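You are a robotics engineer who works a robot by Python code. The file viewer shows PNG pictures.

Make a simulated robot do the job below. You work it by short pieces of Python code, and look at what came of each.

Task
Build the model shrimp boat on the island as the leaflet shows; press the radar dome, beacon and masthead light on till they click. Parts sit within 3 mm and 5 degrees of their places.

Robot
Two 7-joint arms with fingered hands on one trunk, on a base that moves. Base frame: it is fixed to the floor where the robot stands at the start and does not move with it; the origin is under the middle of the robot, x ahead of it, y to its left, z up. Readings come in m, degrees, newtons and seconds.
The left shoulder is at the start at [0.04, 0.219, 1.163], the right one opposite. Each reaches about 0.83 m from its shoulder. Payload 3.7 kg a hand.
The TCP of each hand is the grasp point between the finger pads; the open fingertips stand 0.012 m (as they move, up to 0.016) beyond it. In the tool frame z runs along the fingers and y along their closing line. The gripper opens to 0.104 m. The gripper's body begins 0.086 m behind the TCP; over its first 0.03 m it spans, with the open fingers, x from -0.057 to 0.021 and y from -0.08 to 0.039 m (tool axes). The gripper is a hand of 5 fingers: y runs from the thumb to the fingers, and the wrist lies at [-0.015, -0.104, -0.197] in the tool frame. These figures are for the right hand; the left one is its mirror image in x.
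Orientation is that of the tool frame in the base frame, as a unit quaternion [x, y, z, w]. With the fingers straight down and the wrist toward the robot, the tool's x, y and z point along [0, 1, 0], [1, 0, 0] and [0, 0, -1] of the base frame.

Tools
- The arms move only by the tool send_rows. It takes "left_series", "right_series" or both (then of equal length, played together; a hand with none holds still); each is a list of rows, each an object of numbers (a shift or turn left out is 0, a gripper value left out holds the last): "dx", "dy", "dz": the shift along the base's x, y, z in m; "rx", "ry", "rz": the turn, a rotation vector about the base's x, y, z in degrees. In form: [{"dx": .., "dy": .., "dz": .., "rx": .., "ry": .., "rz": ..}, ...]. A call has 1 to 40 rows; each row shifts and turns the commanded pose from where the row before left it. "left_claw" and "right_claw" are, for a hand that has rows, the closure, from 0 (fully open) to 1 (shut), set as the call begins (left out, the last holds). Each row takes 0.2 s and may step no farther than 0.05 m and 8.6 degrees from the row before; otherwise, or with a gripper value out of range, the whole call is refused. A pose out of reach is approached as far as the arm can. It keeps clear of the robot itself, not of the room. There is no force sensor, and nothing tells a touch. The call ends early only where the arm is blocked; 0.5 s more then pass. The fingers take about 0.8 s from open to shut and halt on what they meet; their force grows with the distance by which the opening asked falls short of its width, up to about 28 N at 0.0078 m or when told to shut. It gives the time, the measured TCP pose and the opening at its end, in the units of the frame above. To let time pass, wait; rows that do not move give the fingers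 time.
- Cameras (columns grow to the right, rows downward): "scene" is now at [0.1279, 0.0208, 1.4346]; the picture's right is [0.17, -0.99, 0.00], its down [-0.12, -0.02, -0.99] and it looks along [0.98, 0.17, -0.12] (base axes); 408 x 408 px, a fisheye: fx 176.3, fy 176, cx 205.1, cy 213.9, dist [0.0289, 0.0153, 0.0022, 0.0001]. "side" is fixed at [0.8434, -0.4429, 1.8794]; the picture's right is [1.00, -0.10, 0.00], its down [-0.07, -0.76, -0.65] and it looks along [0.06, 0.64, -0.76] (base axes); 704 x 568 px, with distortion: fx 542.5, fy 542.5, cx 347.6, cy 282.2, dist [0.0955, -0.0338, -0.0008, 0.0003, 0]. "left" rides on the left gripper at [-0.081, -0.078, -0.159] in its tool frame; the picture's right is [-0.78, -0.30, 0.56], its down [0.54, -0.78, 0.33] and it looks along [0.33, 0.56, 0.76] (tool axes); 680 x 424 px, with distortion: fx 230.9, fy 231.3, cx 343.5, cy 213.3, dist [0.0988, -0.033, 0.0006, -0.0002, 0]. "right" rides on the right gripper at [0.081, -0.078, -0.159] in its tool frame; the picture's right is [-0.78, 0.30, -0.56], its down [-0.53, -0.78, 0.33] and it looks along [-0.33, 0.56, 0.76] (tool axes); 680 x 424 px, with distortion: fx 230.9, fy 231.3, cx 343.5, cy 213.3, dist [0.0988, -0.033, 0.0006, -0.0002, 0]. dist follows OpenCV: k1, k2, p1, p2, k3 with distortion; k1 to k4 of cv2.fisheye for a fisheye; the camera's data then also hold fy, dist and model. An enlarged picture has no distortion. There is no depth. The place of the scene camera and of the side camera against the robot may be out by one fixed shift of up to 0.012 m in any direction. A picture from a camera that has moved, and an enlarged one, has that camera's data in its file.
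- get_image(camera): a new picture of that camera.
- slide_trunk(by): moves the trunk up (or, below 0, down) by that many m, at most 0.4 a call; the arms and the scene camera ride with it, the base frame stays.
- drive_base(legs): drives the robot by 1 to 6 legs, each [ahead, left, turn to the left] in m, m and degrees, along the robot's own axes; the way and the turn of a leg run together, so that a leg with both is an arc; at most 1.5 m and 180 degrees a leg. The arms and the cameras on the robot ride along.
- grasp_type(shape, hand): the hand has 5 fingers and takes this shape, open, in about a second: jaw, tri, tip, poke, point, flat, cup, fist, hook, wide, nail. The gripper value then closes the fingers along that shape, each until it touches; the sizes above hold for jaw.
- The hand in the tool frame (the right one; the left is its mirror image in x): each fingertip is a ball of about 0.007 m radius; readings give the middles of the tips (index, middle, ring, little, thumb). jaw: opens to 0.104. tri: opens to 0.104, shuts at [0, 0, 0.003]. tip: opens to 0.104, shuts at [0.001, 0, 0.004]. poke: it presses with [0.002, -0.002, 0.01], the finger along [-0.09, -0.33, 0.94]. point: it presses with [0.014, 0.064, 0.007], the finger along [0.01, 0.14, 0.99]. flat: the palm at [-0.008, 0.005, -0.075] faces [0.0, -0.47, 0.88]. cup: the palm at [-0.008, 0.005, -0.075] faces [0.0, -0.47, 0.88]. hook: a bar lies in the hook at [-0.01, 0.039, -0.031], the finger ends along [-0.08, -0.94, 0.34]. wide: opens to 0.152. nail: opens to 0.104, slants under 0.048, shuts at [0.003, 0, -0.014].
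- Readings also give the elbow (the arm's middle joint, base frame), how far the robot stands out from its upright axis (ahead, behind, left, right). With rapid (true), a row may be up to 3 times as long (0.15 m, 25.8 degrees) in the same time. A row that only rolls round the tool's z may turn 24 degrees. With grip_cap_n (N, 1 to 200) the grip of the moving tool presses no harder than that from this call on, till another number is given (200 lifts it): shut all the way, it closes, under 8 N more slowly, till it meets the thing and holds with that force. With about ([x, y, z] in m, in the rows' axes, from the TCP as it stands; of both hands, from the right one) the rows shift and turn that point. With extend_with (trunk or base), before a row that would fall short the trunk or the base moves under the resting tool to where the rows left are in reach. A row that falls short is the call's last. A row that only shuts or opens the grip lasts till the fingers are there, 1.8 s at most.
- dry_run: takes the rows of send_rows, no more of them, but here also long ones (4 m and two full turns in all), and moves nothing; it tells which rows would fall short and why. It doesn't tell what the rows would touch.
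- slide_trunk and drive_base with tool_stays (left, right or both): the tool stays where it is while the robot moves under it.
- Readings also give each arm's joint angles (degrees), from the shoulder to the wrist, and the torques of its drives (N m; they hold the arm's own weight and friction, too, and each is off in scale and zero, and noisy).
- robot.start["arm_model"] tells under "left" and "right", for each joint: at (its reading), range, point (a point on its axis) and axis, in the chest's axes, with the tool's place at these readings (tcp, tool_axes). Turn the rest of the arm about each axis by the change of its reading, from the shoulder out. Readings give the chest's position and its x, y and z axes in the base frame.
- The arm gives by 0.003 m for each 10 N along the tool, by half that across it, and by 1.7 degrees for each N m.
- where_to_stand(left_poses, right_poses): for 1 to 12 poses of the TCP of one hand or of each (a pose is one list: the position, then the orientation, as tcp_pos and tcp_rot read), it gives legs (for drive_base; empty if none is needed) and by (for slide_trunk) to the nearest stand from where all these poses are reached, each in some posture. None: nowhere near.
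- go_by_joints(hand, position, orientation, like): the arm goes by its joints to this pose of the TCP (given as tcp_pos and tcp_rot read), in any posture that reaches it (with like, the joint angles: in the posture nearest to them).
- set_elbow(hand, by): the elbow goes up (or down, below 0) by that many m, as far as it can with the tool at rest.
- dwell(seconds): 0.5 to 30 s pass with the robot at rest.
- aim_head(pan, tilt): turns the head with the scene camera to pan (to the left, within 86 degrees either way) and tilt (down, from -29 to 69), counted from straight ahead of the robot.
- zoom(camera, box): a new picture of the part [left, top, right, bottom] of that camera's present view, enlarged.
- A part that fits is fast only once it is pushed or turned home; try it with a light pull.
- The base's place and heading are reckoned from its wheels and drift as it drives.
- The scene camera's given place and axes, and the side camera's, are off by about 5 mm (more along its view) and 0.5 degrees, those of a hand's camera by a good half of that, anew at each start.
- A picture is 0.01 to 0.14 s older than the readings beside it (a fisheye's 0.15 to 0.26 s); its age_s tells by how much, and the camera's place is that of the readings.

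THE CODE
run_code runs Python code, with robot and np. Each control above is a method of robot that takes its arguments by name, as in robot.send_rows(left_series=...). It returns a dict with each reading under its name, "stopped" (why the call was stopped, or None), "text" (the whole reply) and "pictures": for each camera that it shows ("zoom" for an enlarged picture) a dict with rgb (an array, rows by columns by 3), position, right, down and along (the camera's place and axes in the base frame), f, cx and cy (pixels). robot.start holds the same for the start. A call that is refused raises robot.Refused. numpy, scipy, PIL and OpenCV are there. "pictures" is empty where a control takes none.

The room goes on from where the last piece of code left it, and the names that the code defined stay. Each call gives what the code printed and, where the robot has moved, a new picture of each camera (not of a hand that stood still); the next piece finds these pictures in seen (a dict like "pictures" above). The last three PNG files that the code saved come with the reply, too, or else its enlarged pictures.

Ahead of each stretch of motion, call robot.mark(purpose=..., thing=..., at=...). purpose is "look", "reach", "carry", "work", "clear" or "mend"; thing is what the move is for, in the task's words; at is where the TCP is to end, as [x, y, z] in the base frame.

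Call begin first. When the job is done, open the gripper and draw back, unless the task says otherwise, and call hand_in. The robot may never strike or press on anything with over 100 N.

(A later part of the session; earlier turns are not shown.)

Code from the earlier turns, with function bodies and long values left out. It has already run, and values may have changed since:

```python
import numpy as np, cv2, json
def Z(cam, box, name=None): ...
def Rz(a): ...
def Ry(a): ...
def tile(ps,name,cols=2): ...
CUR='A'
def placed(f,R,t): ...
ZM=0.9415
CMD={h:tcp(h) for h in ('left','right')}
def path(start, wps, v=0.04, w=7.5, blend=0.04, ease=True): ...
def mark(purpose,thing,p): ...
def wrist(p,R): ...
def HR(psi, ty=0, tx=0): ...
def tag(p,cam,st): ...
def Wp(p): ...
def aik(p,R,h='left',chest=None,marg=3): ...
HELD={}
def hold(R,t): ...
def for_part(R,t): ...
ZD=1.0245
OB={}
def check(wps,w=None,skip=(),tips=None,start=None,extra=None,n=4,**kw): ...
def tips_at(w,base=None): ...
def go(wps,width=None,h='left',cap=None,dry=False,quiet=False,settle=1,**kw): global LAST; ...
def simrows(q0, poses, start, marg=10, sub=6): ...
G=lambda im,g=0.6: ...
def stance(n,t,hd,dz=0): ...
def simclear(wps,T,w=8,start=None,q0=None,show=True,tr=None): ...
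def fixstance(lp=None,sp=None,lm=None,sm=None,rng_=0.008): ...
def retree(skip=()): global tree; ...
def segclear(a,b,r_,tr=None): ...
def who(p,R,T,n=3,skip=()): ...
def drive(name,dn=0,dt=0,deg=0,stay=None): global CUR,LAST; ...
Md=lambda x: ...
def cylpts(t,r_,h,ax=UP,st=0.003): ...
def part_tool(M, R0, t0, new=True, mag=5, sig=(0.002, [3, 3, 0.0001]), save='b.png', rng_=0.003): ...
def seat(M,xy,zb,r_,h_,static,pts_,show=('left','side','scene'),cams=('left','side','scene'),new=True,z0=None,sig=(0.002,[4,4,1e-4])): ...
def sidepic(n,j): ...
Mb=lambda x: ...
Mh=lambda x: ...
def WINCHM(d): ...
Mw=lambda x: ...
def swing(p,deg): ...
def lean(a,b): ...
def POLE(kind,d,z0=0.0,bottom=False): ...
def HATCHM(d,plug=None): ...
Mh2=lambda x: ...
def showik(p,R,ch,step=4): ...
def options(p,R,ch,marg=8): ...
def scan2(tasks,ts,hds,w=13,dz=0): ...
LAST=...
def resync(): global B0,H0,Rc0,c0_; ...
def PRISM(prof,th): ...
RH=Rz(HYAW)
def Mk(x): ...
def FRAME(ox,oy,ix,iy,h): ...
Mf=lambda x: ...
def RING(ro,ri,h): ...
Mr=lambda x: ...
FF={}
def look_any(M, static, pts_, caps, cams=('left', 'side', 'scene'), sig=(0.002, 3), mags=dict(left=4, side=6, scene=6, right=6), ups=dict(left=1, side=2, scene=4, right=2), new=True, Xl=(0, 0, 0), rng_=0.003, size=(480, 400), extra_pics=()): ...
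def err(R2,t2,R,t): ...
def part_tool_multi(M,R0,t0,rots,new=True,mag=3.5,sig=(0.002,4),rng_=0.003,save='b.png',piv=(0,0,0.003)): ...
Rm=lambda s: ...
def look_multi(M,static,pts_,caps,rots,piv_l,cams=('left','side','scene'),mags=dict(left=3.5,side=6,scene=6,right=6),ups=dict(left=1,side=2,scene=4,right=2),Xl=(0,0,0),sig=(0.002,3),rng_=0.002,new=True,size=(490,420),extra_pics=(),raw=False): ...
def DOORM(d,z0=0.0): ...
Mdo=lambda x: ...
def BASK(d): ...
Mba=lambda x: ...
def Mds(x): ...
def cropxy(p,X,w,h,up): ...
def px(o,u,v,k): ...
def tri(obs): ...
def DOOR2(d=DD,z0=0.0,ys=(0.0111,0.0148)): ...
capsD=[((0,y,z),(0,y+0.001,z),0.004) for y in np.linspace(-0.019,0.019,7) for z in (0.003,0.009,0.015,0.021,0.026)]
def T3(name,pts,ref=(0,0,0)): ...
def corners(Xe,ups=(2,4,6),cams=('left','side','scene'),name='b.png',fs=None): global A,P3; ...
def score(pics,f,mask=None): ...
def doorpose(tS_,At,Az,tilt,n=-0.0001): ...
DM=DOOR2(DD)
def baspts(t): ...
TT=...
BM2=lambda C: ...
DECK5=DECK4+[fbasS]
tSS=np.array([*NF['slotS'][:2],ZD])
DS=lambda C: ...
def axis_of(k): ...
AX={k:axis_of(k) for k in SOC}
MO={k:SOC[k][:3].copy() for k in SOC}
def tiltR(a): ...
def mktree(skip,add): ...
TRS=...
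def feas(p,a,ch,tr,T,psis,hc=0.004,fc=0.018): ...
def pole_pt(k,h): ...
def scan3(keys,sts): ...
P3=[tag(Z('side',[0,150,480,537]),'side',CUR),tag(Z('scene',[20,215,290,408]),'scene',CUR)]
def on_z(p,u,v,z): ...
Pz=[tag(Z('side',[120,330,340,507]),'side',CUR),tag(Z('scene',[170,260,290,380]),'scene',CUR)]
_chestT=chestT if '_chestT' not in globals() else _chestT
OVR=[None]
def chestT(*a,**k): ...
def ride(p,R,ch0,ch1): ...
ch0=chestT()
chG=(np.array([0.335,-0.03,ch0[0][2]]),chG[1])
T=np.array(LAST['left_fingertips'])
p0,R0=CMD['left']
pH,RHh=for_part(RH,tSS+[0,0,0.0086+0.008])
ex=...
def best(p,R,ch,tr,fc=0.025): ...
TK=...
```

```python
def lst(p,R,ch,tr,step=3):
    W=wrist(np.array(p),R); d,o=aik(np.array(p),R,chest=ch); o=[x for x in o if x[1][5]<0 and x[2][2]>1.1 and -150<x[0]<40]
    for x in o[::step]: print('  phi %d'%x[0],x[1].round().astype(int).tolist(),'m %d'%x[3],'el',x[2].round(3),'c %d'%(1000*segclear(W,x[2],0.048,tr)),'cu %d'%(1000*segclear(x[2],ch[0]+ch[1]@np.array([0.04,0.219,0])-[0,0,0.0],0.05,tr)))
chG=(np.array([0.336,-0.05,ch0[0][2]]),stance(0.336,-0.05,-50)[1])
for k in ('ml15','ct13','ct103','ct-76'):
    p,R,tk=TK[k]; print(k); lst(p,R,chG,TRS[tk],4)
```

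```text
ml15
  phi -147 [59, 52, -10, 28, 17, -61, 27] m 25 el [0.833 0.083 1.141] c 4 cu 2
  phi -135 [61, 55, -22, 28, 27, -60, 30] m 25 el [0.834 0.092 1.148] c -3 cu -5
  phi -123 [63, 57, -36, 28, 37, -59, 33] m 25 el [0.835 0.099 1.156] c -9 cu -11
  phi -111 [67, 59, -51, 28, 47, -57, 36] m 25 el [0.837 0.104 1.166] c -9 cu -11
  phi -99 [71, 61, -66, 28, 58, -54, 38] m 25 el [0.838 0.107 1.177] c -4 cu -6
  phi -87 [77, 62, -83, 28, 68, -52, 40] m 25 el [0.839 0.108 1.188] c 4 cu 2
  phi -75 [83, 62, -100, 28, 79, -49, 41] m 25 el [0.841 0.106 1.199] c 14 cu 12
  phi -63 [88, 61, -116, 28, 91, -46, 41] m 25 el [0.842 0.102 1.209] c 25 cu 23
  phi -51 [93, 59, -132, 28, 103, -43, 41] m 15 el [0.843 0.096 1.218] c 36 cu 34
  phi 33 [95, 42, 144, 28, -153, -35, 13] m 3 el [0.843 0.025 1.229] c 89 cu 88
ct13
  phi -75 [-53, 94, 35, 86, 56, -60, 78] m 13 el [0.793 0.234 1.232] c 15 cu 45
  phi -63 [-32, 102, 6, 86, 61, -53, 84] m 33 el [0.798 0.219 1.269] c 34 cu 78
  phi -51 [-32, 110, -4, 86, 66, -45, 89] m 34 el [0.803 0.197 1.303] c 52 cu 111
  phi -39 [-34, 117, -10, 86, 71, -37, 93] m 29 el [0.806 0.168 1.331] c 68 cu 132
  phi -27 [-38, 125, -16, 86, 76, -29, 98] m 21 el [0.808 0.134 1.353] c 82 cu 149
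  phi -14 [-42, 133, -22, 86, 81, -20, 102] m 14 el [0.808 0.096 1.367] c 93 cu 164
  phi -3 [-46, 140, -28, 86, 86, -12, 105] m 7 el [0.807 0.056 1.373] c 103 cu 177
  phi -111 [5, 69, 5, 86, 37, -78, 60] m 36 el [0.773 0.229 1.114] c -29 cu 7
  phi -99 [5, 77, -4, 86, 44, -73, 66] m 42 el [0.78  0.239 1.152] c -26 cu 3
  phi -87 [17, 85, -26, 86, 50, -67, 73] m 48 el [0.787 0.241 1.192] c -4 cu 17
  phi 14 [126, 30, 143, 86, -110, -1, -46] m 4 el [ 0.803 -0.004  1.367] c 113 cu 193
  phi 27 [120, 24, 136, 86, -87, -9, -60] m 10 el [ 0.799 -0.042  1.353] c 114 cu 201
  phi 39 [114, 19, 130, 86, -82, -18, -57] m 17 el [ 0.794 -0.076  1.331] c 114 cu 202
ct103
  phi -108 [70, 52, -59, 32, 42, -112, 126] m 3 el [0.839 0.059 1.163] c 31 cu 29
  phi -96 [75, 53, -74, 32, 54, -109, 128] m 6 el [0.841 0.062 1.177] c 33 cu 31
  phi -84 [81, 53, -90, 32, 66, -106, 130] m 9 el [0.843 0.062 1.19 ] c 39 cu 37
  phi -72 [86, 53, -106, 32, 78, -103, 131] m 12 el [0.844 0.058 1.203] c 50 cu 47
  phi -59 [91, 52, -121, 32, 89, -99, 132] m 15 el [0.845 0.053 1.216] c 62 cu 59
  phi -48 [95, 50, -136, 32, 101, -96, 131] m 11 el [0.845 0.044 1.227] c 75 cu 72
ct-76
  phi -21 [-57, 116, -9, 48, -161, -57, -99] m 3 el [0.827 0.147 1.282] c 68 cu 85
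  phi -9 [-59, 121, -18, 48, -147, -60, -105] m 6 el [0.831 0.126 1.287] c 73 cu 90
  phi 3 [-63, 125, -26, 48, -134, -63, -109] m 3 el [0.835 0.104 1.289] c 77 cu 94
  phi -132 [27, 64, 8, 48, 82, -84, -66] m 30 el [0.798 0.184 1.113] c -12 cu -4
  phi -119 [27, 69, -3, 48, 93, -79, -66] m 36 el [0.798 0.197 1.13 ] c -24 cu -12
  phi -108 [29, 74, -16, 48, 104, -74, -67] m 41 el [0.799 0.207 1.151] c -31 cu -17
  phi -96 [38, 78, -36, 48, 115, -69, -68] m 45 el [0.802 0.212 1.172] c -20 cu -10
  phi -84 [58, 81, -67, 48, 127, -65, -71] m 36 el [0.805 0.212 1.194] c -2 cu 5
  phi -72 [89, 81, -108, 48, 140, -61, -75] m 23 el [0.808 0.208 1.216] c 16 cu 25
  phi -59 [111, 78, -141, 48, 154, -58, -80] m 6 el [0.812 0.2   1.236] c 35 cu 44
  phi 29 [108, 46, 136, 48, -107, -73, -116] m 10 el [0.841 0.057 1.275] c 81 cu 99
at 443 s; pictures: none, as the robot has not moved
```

```python
def rngs(p,R,ch,tr,fc=0.04,mm=12):
    W=wrist(np.array(p),R); sh=ch[0]+ch[1]@np.array([0.04,0.219,0]); d,o=aik(np.array(p),R,chest=ch)
    o=[x for x in o if x[1][5]<0 and x[2][2]>1.1 and -150<x[0]<10 and x[3]>mm and x[1][0]>20 and x[1][2]<0 and min(segclear(W,x[2],0.048,tr),segclear(x[2],sh,0.05,tr))>fc]
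    return '%d..%d m%d'%(min(x[0] for x in o),max(x[0] for x in o),max(x[3] for x in o)) if o else '.'
def chs(n,t,hd): return (np.array([n,t,ch0[0][2]]),stance(n,t,hd)[1])
pct=np.array([1.0856,0.0445,ZM+0.012]); pml=np.array([1.2154,0.06,ZM+0.015]); ptop=np.array([0.8779,-0.2847,ZD+0.2])
TK2={'ct13':(pct,HR(13.5),'ctpick'),'ct103':(pct,HR(103.5),'ctpick'),'ct-76':(pct,HR(-76.5),'ctpick'),'ml15':(pml,HR(15),'mlpick'),'ml15/8':(pml,HR(15,0,8),'mlpick'),'ct0':(ptop,HR(0),'ct'),'ct-90':(ptop,HR(-90),'ct'),'ml-60':(ptop,HR(-60),'ct')}
print('%-10s'%'',*['%-15s'%k for k in TK2])
for t_ in (-0.18,-0.15,-0.12):
  for hd in (-48,-55,-62,-70):
    print('%-10s'%('%.2f %d'%(t_,hd)),*['%-15s'%rngs(p,R,chs(0.336,t_,hd),TRS[k]) for p,R,k in TK2.values()])
TK3={'slot':(pH,RHh,'slot'),'mpk-60':(pole_pt('mast',0.14),HR(-60),'mastpick'),'mpk-30':(pole_pt('mast',0.14),HR(-30),'mastpick'),'mast-60':(np.array([0.8779,-0.2847,ZD+0.175]),HR(-60),'mast'),'outA-40':(pole_pt('outA',0.152),HR(-40),'outA'),'outB-40':(pole_pt('outB',0.152),HR(-40),'outB'),'port-30':(MO['port']+0.16*AX['port'],tiltR(AX['port'])@HR(-30),'port'),'port-75':(MO['port']+0.16*AX['port'],tiltR(AX['port'])@HR(-75),'port'),'stbd-45':(MO['stbd']+0.16*AX['stbd'],tiltR(AX['stbd'])@HR(-45),'stbd')}
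print('%-10s'%'',*['%-15s'%k for k in TK3])
for t_ in (-0.18,-0.15):
  for hd in (-15,-25,-35,-45,-55):
    print('%-10s'%('%.2f %d'%(t_,hd)),*['%-15s'%rngs(p,R,chs(0.336,t_,hd),TRS[k]) for p,R,k in TK3.values()])
```

```text
ct13            ct103           ct-76           ml15            ml15/8          ct0             ct-90           ml-60          
-0.18 -48  .               -87..-54 m21    .               .               -135..-54 m33   -81..-69 m18    -132..-87 m36   -126..-90 m34  
-0.18 -55  -59..-45 m38    -87..-63 m19    .               -141..-45 m15   -72..-63 m39    .               -132..-105 m28  -126..-108 m26 
-0.18 -62  -59..-29 m29    -72..-72 m18    .               -75..-51 m20    -81..-45 m41    .               -119..-63 m38   -119..-63 m30  
-0.18 -70  -63..-14 m25    -90..-39 m34    .               -135..-27 m18   -144..-18 m38   -84..-66 m21    -129..-72 m32   -129..-78 m27  
-0.15 -48  .               -84..-54 m19    .               .               -59..-54 m23    -81..-63 m19    -132..-81 m39   -126..-81 m37  
-0.15 -55  -57..-48 m39    -81..-59 m19    .               -135..-51 m24   -63..-63 m18    -81..-75 m14    -132..-96 m33   -126..-99 m30  
-0.15 -62  -59..-33 m31    -78..-72 m16    .               -69..-59 m29    -66..-51 m45    .               -132..-78 m37   -126..-59 m32  
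-0.15 -70  -59..-18 m24    -84..-45 m30    9..9 m12        -132..-27 m29   -135..-24 m44   -72..-63 m21    -132..-66 m35   -126..-72 m29  
-0.12 -48  .               -78..-51 m19    .               -147..-45 m17   -54..-54 m12    -78..-59 m21    -135..-78 m41   -126..-75 m39  
-0.12 -55  -57..-54 m41    -78..-59 m18    .               -66..-54 m29    .               -78..-69 m17    -132..-90 m35   -126..-90 m33  
-0.12 -62  -57..-39 m33    -78..-69 m16    .               -69..-66 m34    -59..-57 m48    .               -132..-108 m29  -126..-108 m24 
-0.12 -70  -59..-24 m25    -81..-54 m24    -9..-3 m19      -81..-36 m35    -66..-29 m43    .               -123..-63 m37   -123..-66 m30  
           slot            mpk-60          mpk-30          mast-60         outA-40         outB-40         port-30         port-75         stbd-45        
-0.18 -15  -105..-51 m24   -141..-81 m43   -132..-90 m52   -144..-45 m49   -105..-78 m39   -114..-69 m47   .               .               -111..-29 m21  
-0.18 -25  -102..-63 m16   -102..-81 m43   -114..-66 m47   -135..-54 m49   -132..-54 m34   -138..-57 m33   -147..-48 m29   .               -102..-42 m13  
-0.18 -35  .               -132..-63 m37   -132..-48 m31   -132..-66 m45   -132..-69 m21   -138..-69 m20   -126..-59 m33   -132..-69 m23   .              
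-0.18 -45  .               -132..-63 m24   -132..-75 m18   -129..-84 m37   .               .               -119..-72 m31   -126..-69 m28   .              
-0.18 -55  .               -129..-119 m13  .               -129..-108 m30  .               .               -117..-90 m25   -126..-87 m27   .              
-0.15 -15  -105..-48 m28   -141..-81 m45   -135..-87 m49   -147..-42 m44   -99..-84 m35    -111..-69 m45   .               .               -108..-24 m25  
-0.15 -25  -99..-57 m19    -99..-87 m45    -111..-69 m43   -138..-51 m49   -126..-51 m30   -135..-57 m33   -147..-48 m14   .               -102..-33 m18  
-0.15 -35  .               -129..-59 m38   -132..-45 m33   -132..-63 m47   -129..-66 m22   -135..-72 m20   -129..-54 m34   .               .              
-0.15 -45  .               -132..-63 m24   -132..-72 m18   -129..-78 m40   .               .               -119..-66 m32   -132..-66 m28   .              
-0.15 -55  .               -129..-123 m13  .               -129..-99 m32   .               .               -117..-84 m27   -129..-81 m28   .
at 443 s; pictures: none, as the robot has not moved
```

```python
def simstay(p,R,q,cha,chb,tr=None,n=8):
    # joints when the base goes from cha to chb under a resting tool
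    ha,hb=[np.degrees(np.arctan2(c[1][1,0],c[1][0,0])) for c in (cha,chb)]; cs=[(cha[0]+(chb[0]-cha[0])*s,Rz((hb-ha)*s)@cha[1]) for s in np.linspace(0,1,n+1)[1:]]
    OVR[0]=cha; S=simrows(q,[ride(p,R,c,cha) for c in cs],(p,R),sub=3); OVR[0]=None; o=[]
    for (q_,el,wr),c in zip(S,cs):
        e=ride(el,R,cha,c)[0]; sh=c[0]+c[1]@np.array([0.04,0.219,0]); o.append(round(1000*min(segclear(wrist(p,R),e,0.048,tr),segclear(e,sh,0.05,tr))))
    print('  stay: clear',o,'end q',S[-1][0].round().astype(int).tolist(),'elbow',e.round(3)); return S[-1][0]
chG=chs(0.336,-0.16,-22); pA=np.array([0.94,-0.175,1.10])
wps=[(p0+[0,0,0.016],R0,0.008),(p0+[-0.01,0.005,0.05],R0,0.03),(np.array([1.05,-0.25,1.085]),RHh),(pA,RHh)]
simclear(wps,T); check(wps,tips=T,extra=ex,skip=('door2_stand',)); q1=simrows(LAST['left_joint angles'],path(CMD['left'],wps,w=8),CMD['left'],sub=3)[-1][0]
q2=simstay(pA,RHh,q1,ch0,chG)
OVR[0]=chG; wps2=[(pH+[0.012,0,0.03],RHh),(pH,RHh,0.015)]; simclear(wps2+[(pH-[0,0,0.014],RHh)],T,start=(pA,RHh),q0=q2); OVR[0]=None; go(wps,dry=True,w=8)
```

```text
13 rows (hand,caps,forearm,table,joint): [(9, 3, 68, 111, 18), (14, 3, 72, 117, 19), (27, 3, 80, 129, 23), (47, 3, 88, 150, 34), (70, 3, 85, 170, 41), (86, 11, 88, 186, 35), (105, 1, 99, 196, 31), (115, 11, 95, 205, 28), (91, 11, 74, 217, 27), (68, 11, 65, 232, 27), (46, 11, 74, 236, 27), (36, 11, 90, 239, 22), (35, 11, 97, 240, 20)]
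  end q [63, 101, -52, 124, 64, -85, 76] elbow [0.741 0.122 1.257] wrist [ 0.832 -0.155  1.295]
  clearances mm (pose/37,capsule): [('doorP', 24, 36, 18), ('rim', 40, 35, 18), ('slotP', 42, 36, 18), ('brk0.90', 47, 36, 18)]
  stay: clear [71, 51, 39, 33, 33, 36, 41, 48] end q [77, 39, -58, 97, 45, -100, 65] elbow [0.747 0.101 1.178]
7 rows (hand,caps,forearm,table,joint): [(35, 11, 49, 191, 14), (35, 3, 48, 188, 10), (35, 3, 54, 204, 9), (33, 3, 58, 211, 9), (26, 3, 57, 205, 10), (13, 3, 56, 198, 11), (6, 11, 56, 192, 12)]
  end q [76, 47, -69, 123, 49, -103, 87] elbow [0.732 0.146 1.177] wrist [ 0.725 -0.139  1.246]
13 every row is in reach
at 443 s; pictures: scene, side
```

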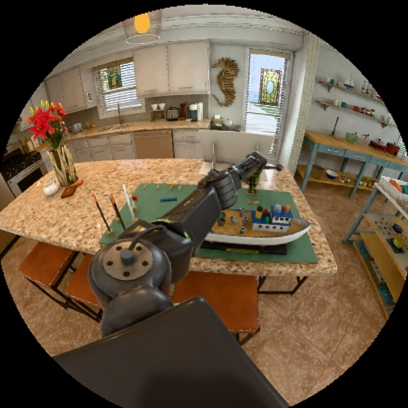

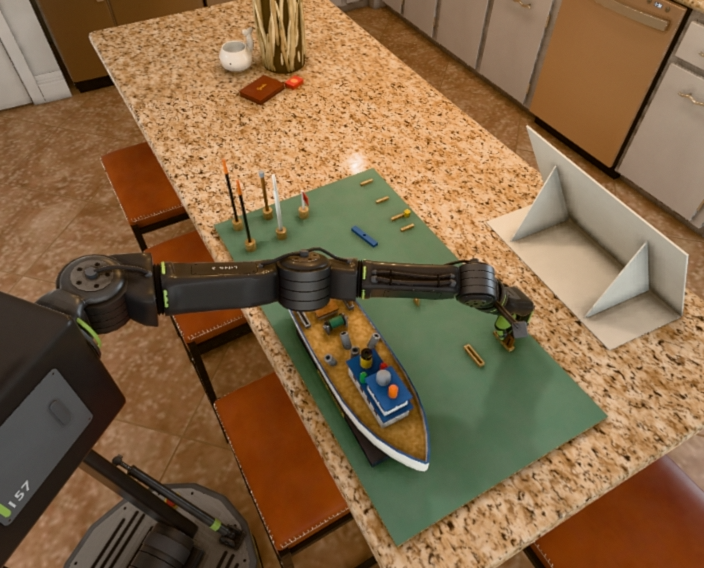

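```python
for pA,RA in ((np.array([0.89,-0.175,1.10]),RHh),(np.array([0.87,-0.175,1.10]),RHh),(np.array([0.86,-0.2,1.10]),Rz(-15)@RHh),(np.array([0.85,-0.2,1.10]),Rz(-28)@RHh)):
    wps=[(p0+[0,0,0.016],R0,0.008),(p0+[-0.01,0.005,0.05],R0,0.03),(np.array([1.05,-0.25,1.085]),RHh),(np.array([0.96,-0.2,1.105]),RA),(pA,RA)]
    o=simclear(wps,T,show=False); S=simrows(LAST['left_joint angles'],path(CMD['left'],wps,w=8),CMD['left'],sub=3); q1=S[-1][0]; print(pA,o[-1],min(x[2] for x in o),q1.round(),S[-1][1].round(3))
    q2=simstay(pA,RA,q1,ch0,chG)
    OVR[0]=chG; wps2=[(pH+[0.006,0,0.028],RHh),(pH,RHh,0.015)]; simclear(wps2+[(pH-[0,0,0.014],RHh)],T,start=(pA,RA),q0=q2); OVR[0]=None
```

```text
[ 0.89  -0.175  1.1  ] (41, 3, 109, 240, 9) 66 [ 65. 104. -52. 134.  66. -89.  83.] [0.729 0.132 1.263]
  stay: clear [81, 58, 43, 35, 36, 39, 43, 49] end q [78, 41, -61, 108, 49, -104, 74] elbow [0.744 0.115 1.185]
6 rows (hand,caps,forearm,table,joint): [(38, 3, 50, 199, 10), (35, 3, 55, 209, 9), (35, 3, 59, 213, 9), (26, 3, 58, 207, 10), (13, 3, 57, 199, 11), (6, 11, 57, 192, 12)]
  end q [77, 48, -70, 123, 49, -103, 87] elbow [0.732 0.147 1.18 ] wrist [ 0.725 -0.139  1.246]
[ 0.87  -0.175  1.1  ] (39, 3, 112, 240, 5) 67 [ 65. 105. -52. 138.  67. -90.  85.] [0.725 0.135 1.265]
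  stay: clear [83, 59, 43, 43, 44, 45, 49, 54] end q [82, 43, -66, 112, 52, -104, 79] elbow [0.744 0.122 1.199]
5 rows (hand,caps,forearm,table,joint): [(37, 3, 56, 213, 10), (36, 3, 60, 215, 9), (29, 3, 59, 209, 10), (15, 3, 57, 201, 11), (6, 11, 57, 192, 12)]
  end q [77, 48, -70, 123, 49, -102, 87] elbow [0.732 0.147 1.181] wrist [ 0.725 -0.139  1.246]
[ 0.86 -0.2   1.1 ] (36, 1, 116, 240, 5) 66 [ 65. 105. -51. 138.  69. -81.  73.] [0.722 0.137 1.267]
  stay: clear [86, 61, 44, 35, 33, 35, 39, 46] end q [75, 41, -57, 113, 51, -100, 64] elbow [0.743 0.113 1.172]
7 rows (hand,caps,forearm,table,joint): [(35, 1, 48, 187, 13), (36, 1, 48, 187, 10), (38, 3, 55, 205, 9), (34, 3, 59, 211, 9), (23, 3, 57, 205, 10), (12, 3, 57, 198, 11), (6, 11, 56, 192, 12)]
  end q [76, 48, -70, 123, 49, -103, 87] elbow [0.732 0.146 1.179] wrist [ 0.725 -0.139  1.246]
[ 0.85 -0.2   1.1 ] (36, 3, 138, 240, 5) 65 [ 65. 111. -53. 138.  75. -69.  59.] [0.698 0.154 1.279]
  stay: clear [114, 86, 63, 48, 41, 40, 43, 48] end q [74, 44, -55, 114, 57, -93, 53] elbow [0.736 0.132 1.17 ]
8 rows (hand,caps,forearm,table,joint): [(36, 1, 50, 187, 21), (36, 1, 50, 187, 17), (38, 1, 50, 187, 12), (40, 3, 53, 199, 9), (36, 3, 59, 211, 9), (26, 3, 57, 205, 10), (13, 3, 56, 199, 11), (6, 11, 56, 192, 12)]
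  end q [76, 47, -69, 123, 49, -103, 87] elbow [0.732 0.146 1.178] wrist [ 0.725 -0.139  1.246]
at 443 s; pictures: none, as the robot has not moved
```

```python
chG=chs(0.336,-0.18,-20); pA=np.array([0.885,-0.175,1.10]); RA=RHh
wps=[(p0+[0,0,0.016],R0,0.008),(p0+[-0.01,0.005,0.05],R0,0.03),(np.array([1.05,-0.25,1.085]),RHh),(np.array([0.96,-0.2,1.105]),RA),(pA,RA)]
if go(wps,dry=True,w=8):
    mark('carry','trawl door',pH-[0,0,0.0136]); go(wps,w=8,settle=0)
    simstay(pA,RA,LAST['left_joint angles'],chestT(),chG)
    c,Rc=chestT(); h0=np.degrees(np.arctan2(Rc[1,0],Rc[0,0])); print(c,h0)
    drive('G',0.336-c[0],-0.18-c[1],-20-h0,stay='left')
    LAST=robot.aim_head(pan=22,tilt=38)
```

```text
15 every row is in reach
t 446.7 stopped None | tcp [ 0.8833 -0.1765  1.0996] err mm [-1.7 -1.5 -0.4] deg [ 0.12 -0.2   0.18] | w 0.0 | q [67, 104, -53, 136, 66, -90, 84] elbow [0.73  0.129 1.26 ] chest z 1.2161
  stay: clear [80, 59, 45, 38, 40, 43, 47, 54] end q [79, 42, -62, 111, 50, -104, 74] elbow [0.738 0.114 1.186]
[ 0.3378 -0.2157  1.224 ] -50.3030666967187
leg [-0.023  0.029 30.303] base [0.3975, 0.1454, -5.5] stopped None
t 451.4 stopped None | tcp [ 0.883  -0.1832  1.0984] err mm [-2.  -8.2 -1.6] deg [ 0.05 -0.12 -0.47] | w 0.0001 | q [77, 41, -59, 110, 48, -105, 73] elbow [0.745 0.104 1.175] chest z 1.2143
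at 453 s; pictures: scene, right, left, side
```

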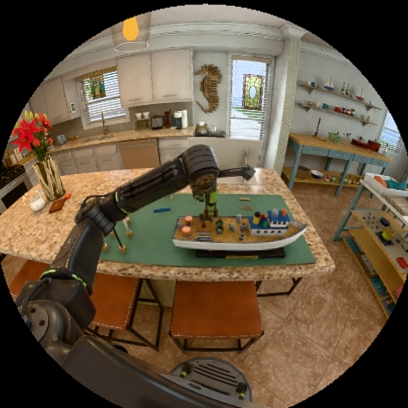

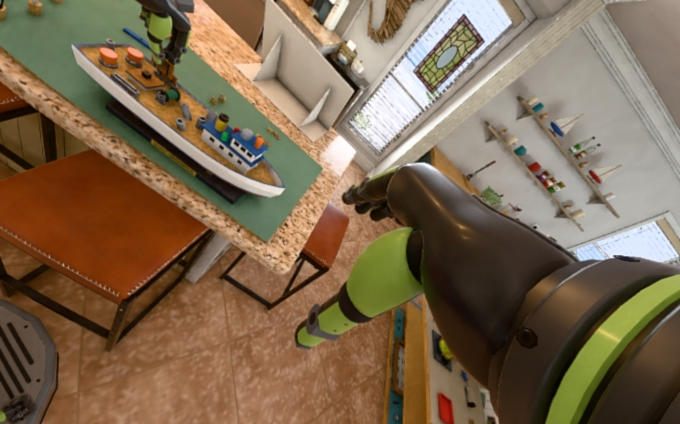

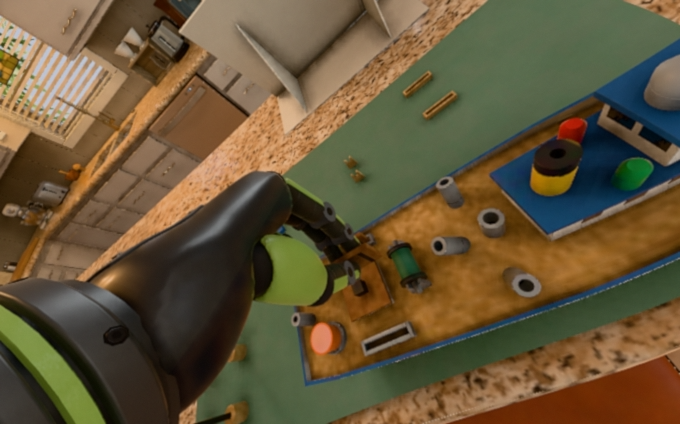

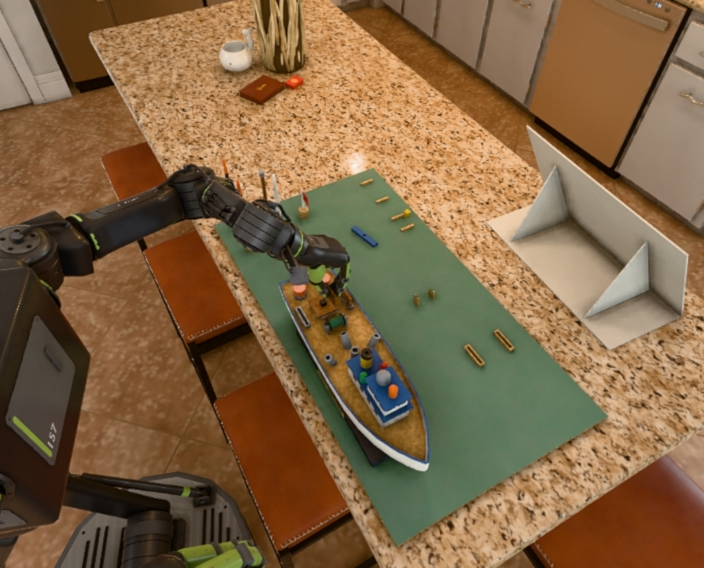

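```python
OB['doorP']=OB['doorP']
fixstance(lp=[(0.84,-0.15,1.03),(0.87,-0.25,1.04)],lm=DECK5,sp=[(0.86,-0.13,1.03),(0.87,-0.26,1.04)],sm=DECK5,rng_=0.014); resync()
```

```text
  reg ('left', 143) inl 888/1052 things seemed off by [-0.1 -5.  -1. ] rot [ 0.04 -0.08 -0.56]
  reg ('scene', 143) inl 1231/1397 things seemed off by [-0.  -6.5  0.5] rot [ 0.09  0.08 -0.55]
scale 0.9843 dz 11.1 tilt [0.01 0.04] left [0.34 0.05 0.08] [ 1.7 -0.7  4.2]
stance change [ 0.4 -4.1] 0.56
   ('left', 143) [-0.   0.2 -0.9] [ 0.04 -0.07 -0.  ]
   ('scene', 143) [-0.  -1.   0.4] [0.08 0.07 0.01]
base [ 0.3363 -0.1809  1.2224] -19.991480988583728 hand [ 0.8852 -0.1774  1.0991] psi 0.07 [ 0.95 -1.84]
at 453 s; pictures: a.png
```

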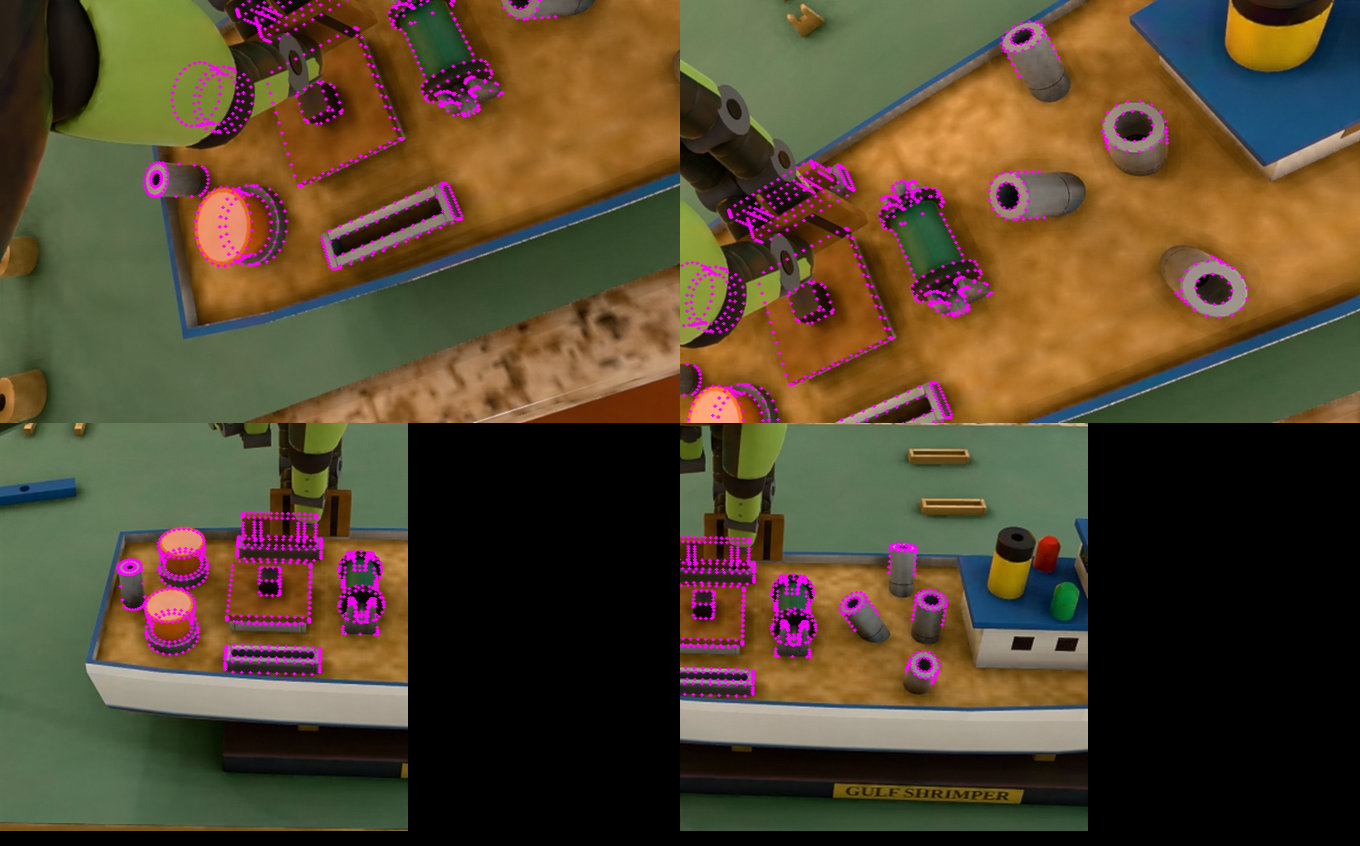

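```python
pH,RHh=for_part(RH,tSS+[0,0,0.0086+0.007]); wps2=[(pH+[0.006,-0.001,0.026],RHh),(pH,RHh,0.012)]; T=np.array(LAST['left_fingertips']); simclear(wps2,T)
if go(wps2,dry=True):
    go(wps2,settle=4); ptsQ=[(0.85,-0.2,1.03),(0.85,-0.11,1.03),(0.87,-0.27,1.04)]
    R2,t2=look_any(DM,DECK5,ptsQ,capsD,cams=('left','side','scene'),Xl=(0,0,0.004),sig=(0.002,2),rng_=0.002); err(R2,t2,RH,tSS)
```

```text
6 rows (hand,caps,forearm,table,joint): [(37, 3, 54, 197, 9), (34, 3, 58, 205, 9), (34, 3, 61, 207, 9), (28, 3, 61, 203, 10), (21, 11, 61, 200, 11), (19, 11, 61, 199, 11)]
  end q [77, 48, -67, 124, 51, -104, 85] elbow [0.727 0.144 1.179] wrist [ 0.725 -0.138  1.259]
6 every row is in reach
t 455.5 stopped None | tcp [ 0.8307 -0.1582  1.065 ] err mm [-2.   1.5  0.5] deg [-0.04 -0.18  0.25] | w 0.0001 | q [76, 48, -67, 125, 50, -104, 85] elbow [0.725 0.14  1.181] chest z 1.216
  reg ('left', 144) inl 1182/1380 things seemed off by [-0.7  0.1 -0.3] rot [0.03 0.1  0.05]
  reg ('scene', 144) inl 1860/2084 things seemed off by [-0.8  0.1  0.6] rot [0.02 0.04 0.04]
  fit: [('left', 26, 40, 0.16), ('side', 74, 93, 0.11), ('scene', 74, 101, 0.37)]
  pose [ 0.8311 -0.161   1.0399] moved [-1.1 -0.5 -0.2] [-1.35 -0.25  0.24] | yaw -0.14 up [-0.25  1.35]
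  off by mm [-1.1 -0.5 15.4] deg [-1.4 -0.2  0.2]
at 456 s; pictures: scene, left, side, a.png
```

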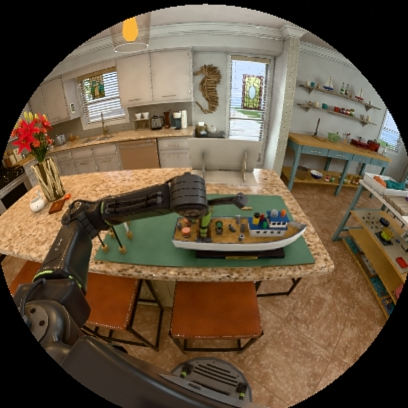

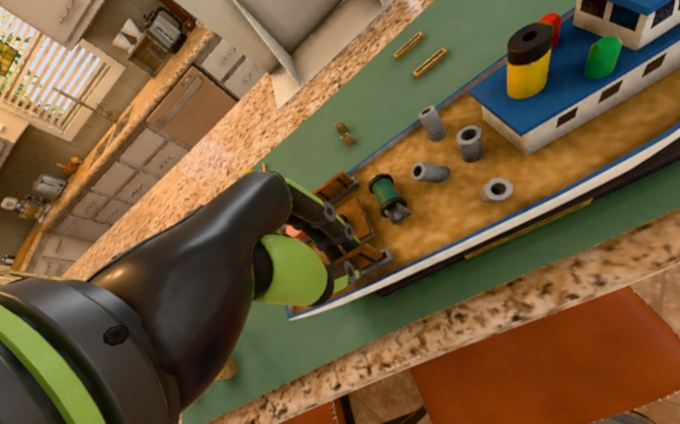

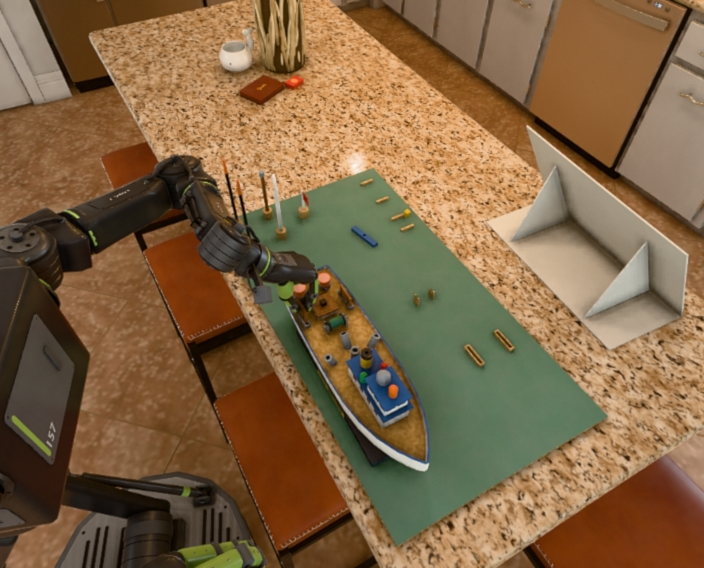

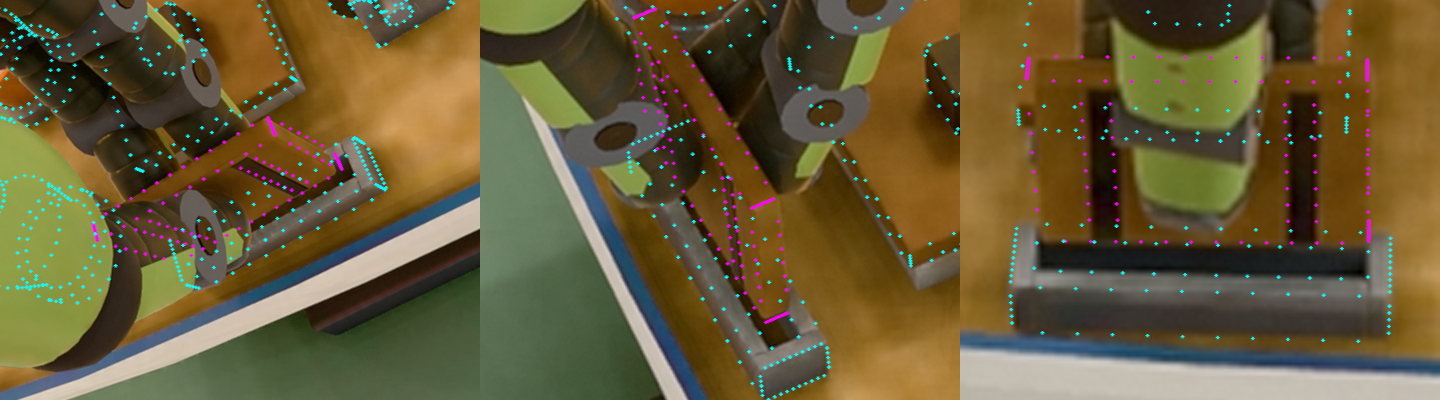

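```python
hold(R2,t2); p1,R1=doorpose(tSS,0.0215-0.0006,0.0086+0.002,2.5,n=0.0); go([(p1,R1,0.003)],w=2,settle=4)
R2,t2=look_any(DM,DECK5,ptsQ,capsD,cams=('left','side','scene'),Xl=(0,0,0.004),sig=(0.001,1.5),rng_=0.001); err(R2,t2,RH,tSS)
for nm,P in dict(fwd=(0,-0.0215,0),aft=(0,0.0215,0)).items(): print(nm,(1000*RH.T@(t2+R2@np.array(P)-tSS)).round(1))
corners(tSS+[0,-0.013,0.016],fs=[placed(DM,R2,t2),FF['slotS']])
```

```text
t 457.2 stopped None | tcp [ 0.8312 -0.1582  1.0599] err mm [-2.6  1.1 -0.8] deg [-0.14  0.06 -0.01] | w 0.0006 | q [75, 49, -66, 125, 50, -102, 85] elbow [0.724 0.147 1.178] chest z 1.216
  reg ('left', 145) inl 1103/1260 things seemed off by [-0.9 -0.2  1. ] rot [0.06 0.04 0.06]
  reg ('scene', 145) inl 1794/2047 things seemed off by [-0.8  0.1  0.5] rot [0.02 0.05 0.02]
  fit: [('left', 54, 64, 0.11), ('side', 75, 84, 0.16), ('scene', 85, 103, 0.41)]
  pose [ 0.8308 -0.1599  1.0346] moved [-1.2  1.1 -1.4] [0.01 3.17 0.38] | yaw -0.00 up [3.15 2.49]
  off by mm [-1.4  0.6 10.1] deg [-2.5  3.2  0.4]
fwd [ -1.2 -20.9  11. ]
aft [-1.6 22.   9.2]
at 457 s; pictures: scene, left, side, a.png, b.png
```

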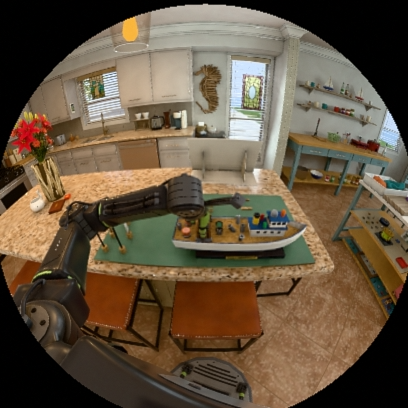

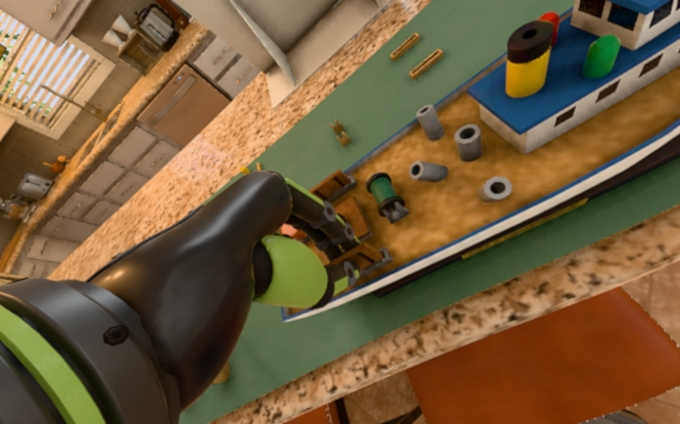

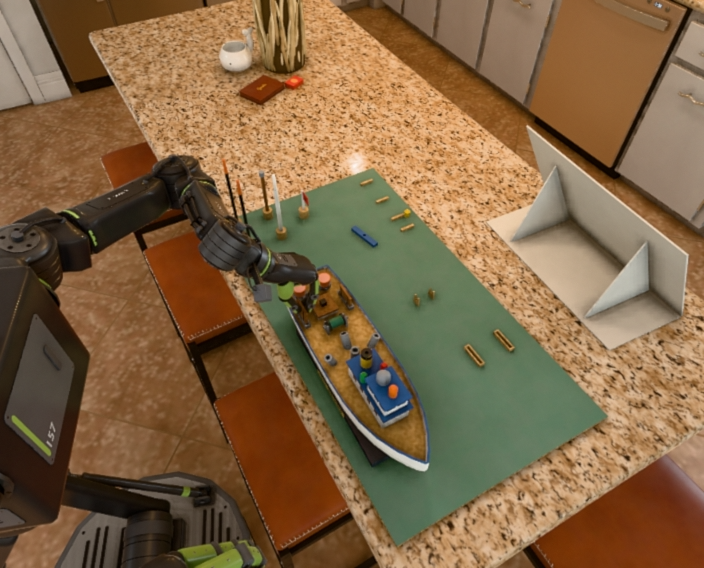

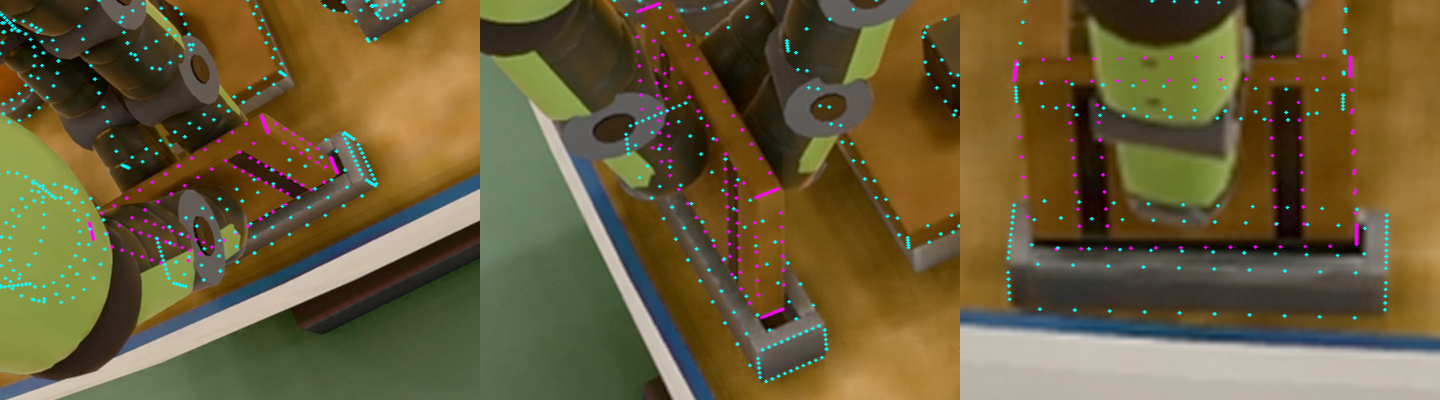

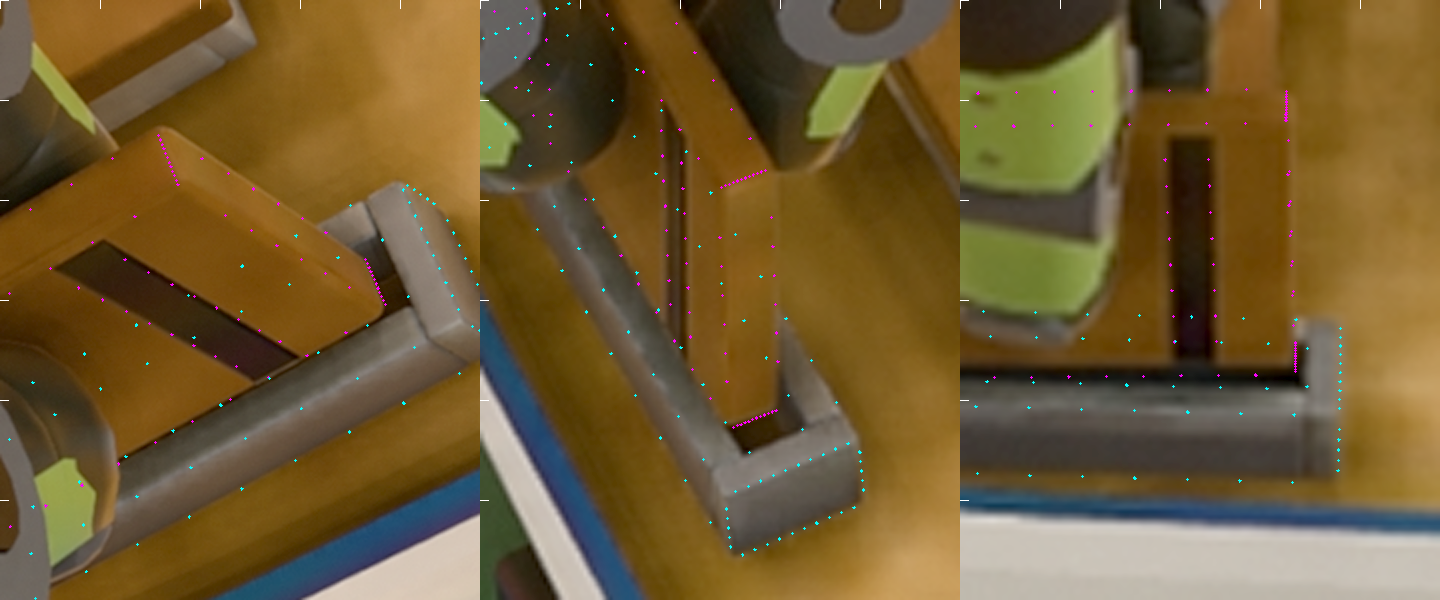

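```python
T3('door near bottom',[(387,312),(733,427),(1297,365)],tSS); T3('door near top',[(184,180),(727,190),(1291,128)],tSS); T3('door far top',[(163,124),(772,172),(1290,92)],tSS)
T3('stripe top',[(105,239),(682,133),(1214,137)],tSS);T3('stripe bottom',[(300,357),(688,368),(1216,360)],tSS)
T3('slot inner near',[(415,304),(741,457),(1304,385)],tSS); T3('slot far outer',[(403,181),(857,440),(1341,322)],tSS); T3('slot near outer',[(465,322),(738,492),(1341,412)],tSS)
```

```text
door near bottom [ -3.5 -21.2  11.8] [0.5 0.3 0.3]
door near top [ -1.3 -20.   39.2] [0.1 0.3 0.4]
door far top [  2.6 -20.1  39.5] [0.2 0.1 0.1]
stripe top [ -1.9 -13.4  38.9] [0.2 0.5 0.6]
stripe bottom [ -3.8 -14.3  12.3] [0.2 0.6 0.6]
slot inner near [ -3.2 -22.2   8.9] [0.3 0.2 0.5]
slot far outer [  5.4 -25.1   8.6] [0.2 0.1 0.1]
slot near outer [ -5.3 -25.    8.3] [0.6 0.5 0.1]
at 457 s; pictures: none, as the robot has not moved
```

```python
hold(Ry(0.4)@R2,t2+[0,0,0.0004]); p1,R1=doorpose(tSS,0.0213,0.0086+0.0016,2.5,n=-0.0002); go([(p1,R1,0.003)],w=2,settle=4)
R2,t2=look_any(DM,DECK5,ptsQ,capsD,cams=('left','side','scene'),Xl=(0,0,0.004),sig=(0.001,1.5),rng_=0.001); err(R2,t2,RH,tSS)
for nm,P in dict(fwd=(0,-0.0215,0),aft=(0,0.0215,0)).items(): print(nm,(1000*RH.T@(t2+R2@np.array(P)-tSS)).round(1))
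corners(tSS+[0,-0.013,0.016],fs=[placed(DM,R2,t2),FF['slotS']])
```

```text
t 458.7 stopped None | tcp [ 0.8308 -0.1588  1.0607] err mm [-2.4  1.3 -0.7] deg [-0.06 -0.22  0.24] | w 0.0007 | q [75, 49, -68, 127, 46, -102, 86] elbow [0.721 0.147 1.175] chest z 1.216
  reg ('left', 146) inl 1113/1304 things seemed off by [-0.5  1.1 -0.6] rot [0.   0.11 0.12]
  reg ('scene', 146) inl 1572/1802 things seemed off by [-0.8  0.2  0.6] rot [0.12 0.07 0.06]
  fit: [('left', 57, 68, 0.1), ('side', 86, 97, 0.09), ('scene', 92, 100, 0.25)]
  pose [ 0.8314 -0.1608  1.0354] moved [-0.4 -0.1 -0.2] [ 0.28  0.97 -1.43] | yaw -1.80 up [1.03 2.21]
  off by mm [-0.8 -0.3 10.9] deg [-2.2  1.  -1.4]
fwd [ -1.3 -21.8  11.8]
aft [-0.2 21.2 10.1]
at 459 s; pictures: scene, left, side, a.png, b.png
```

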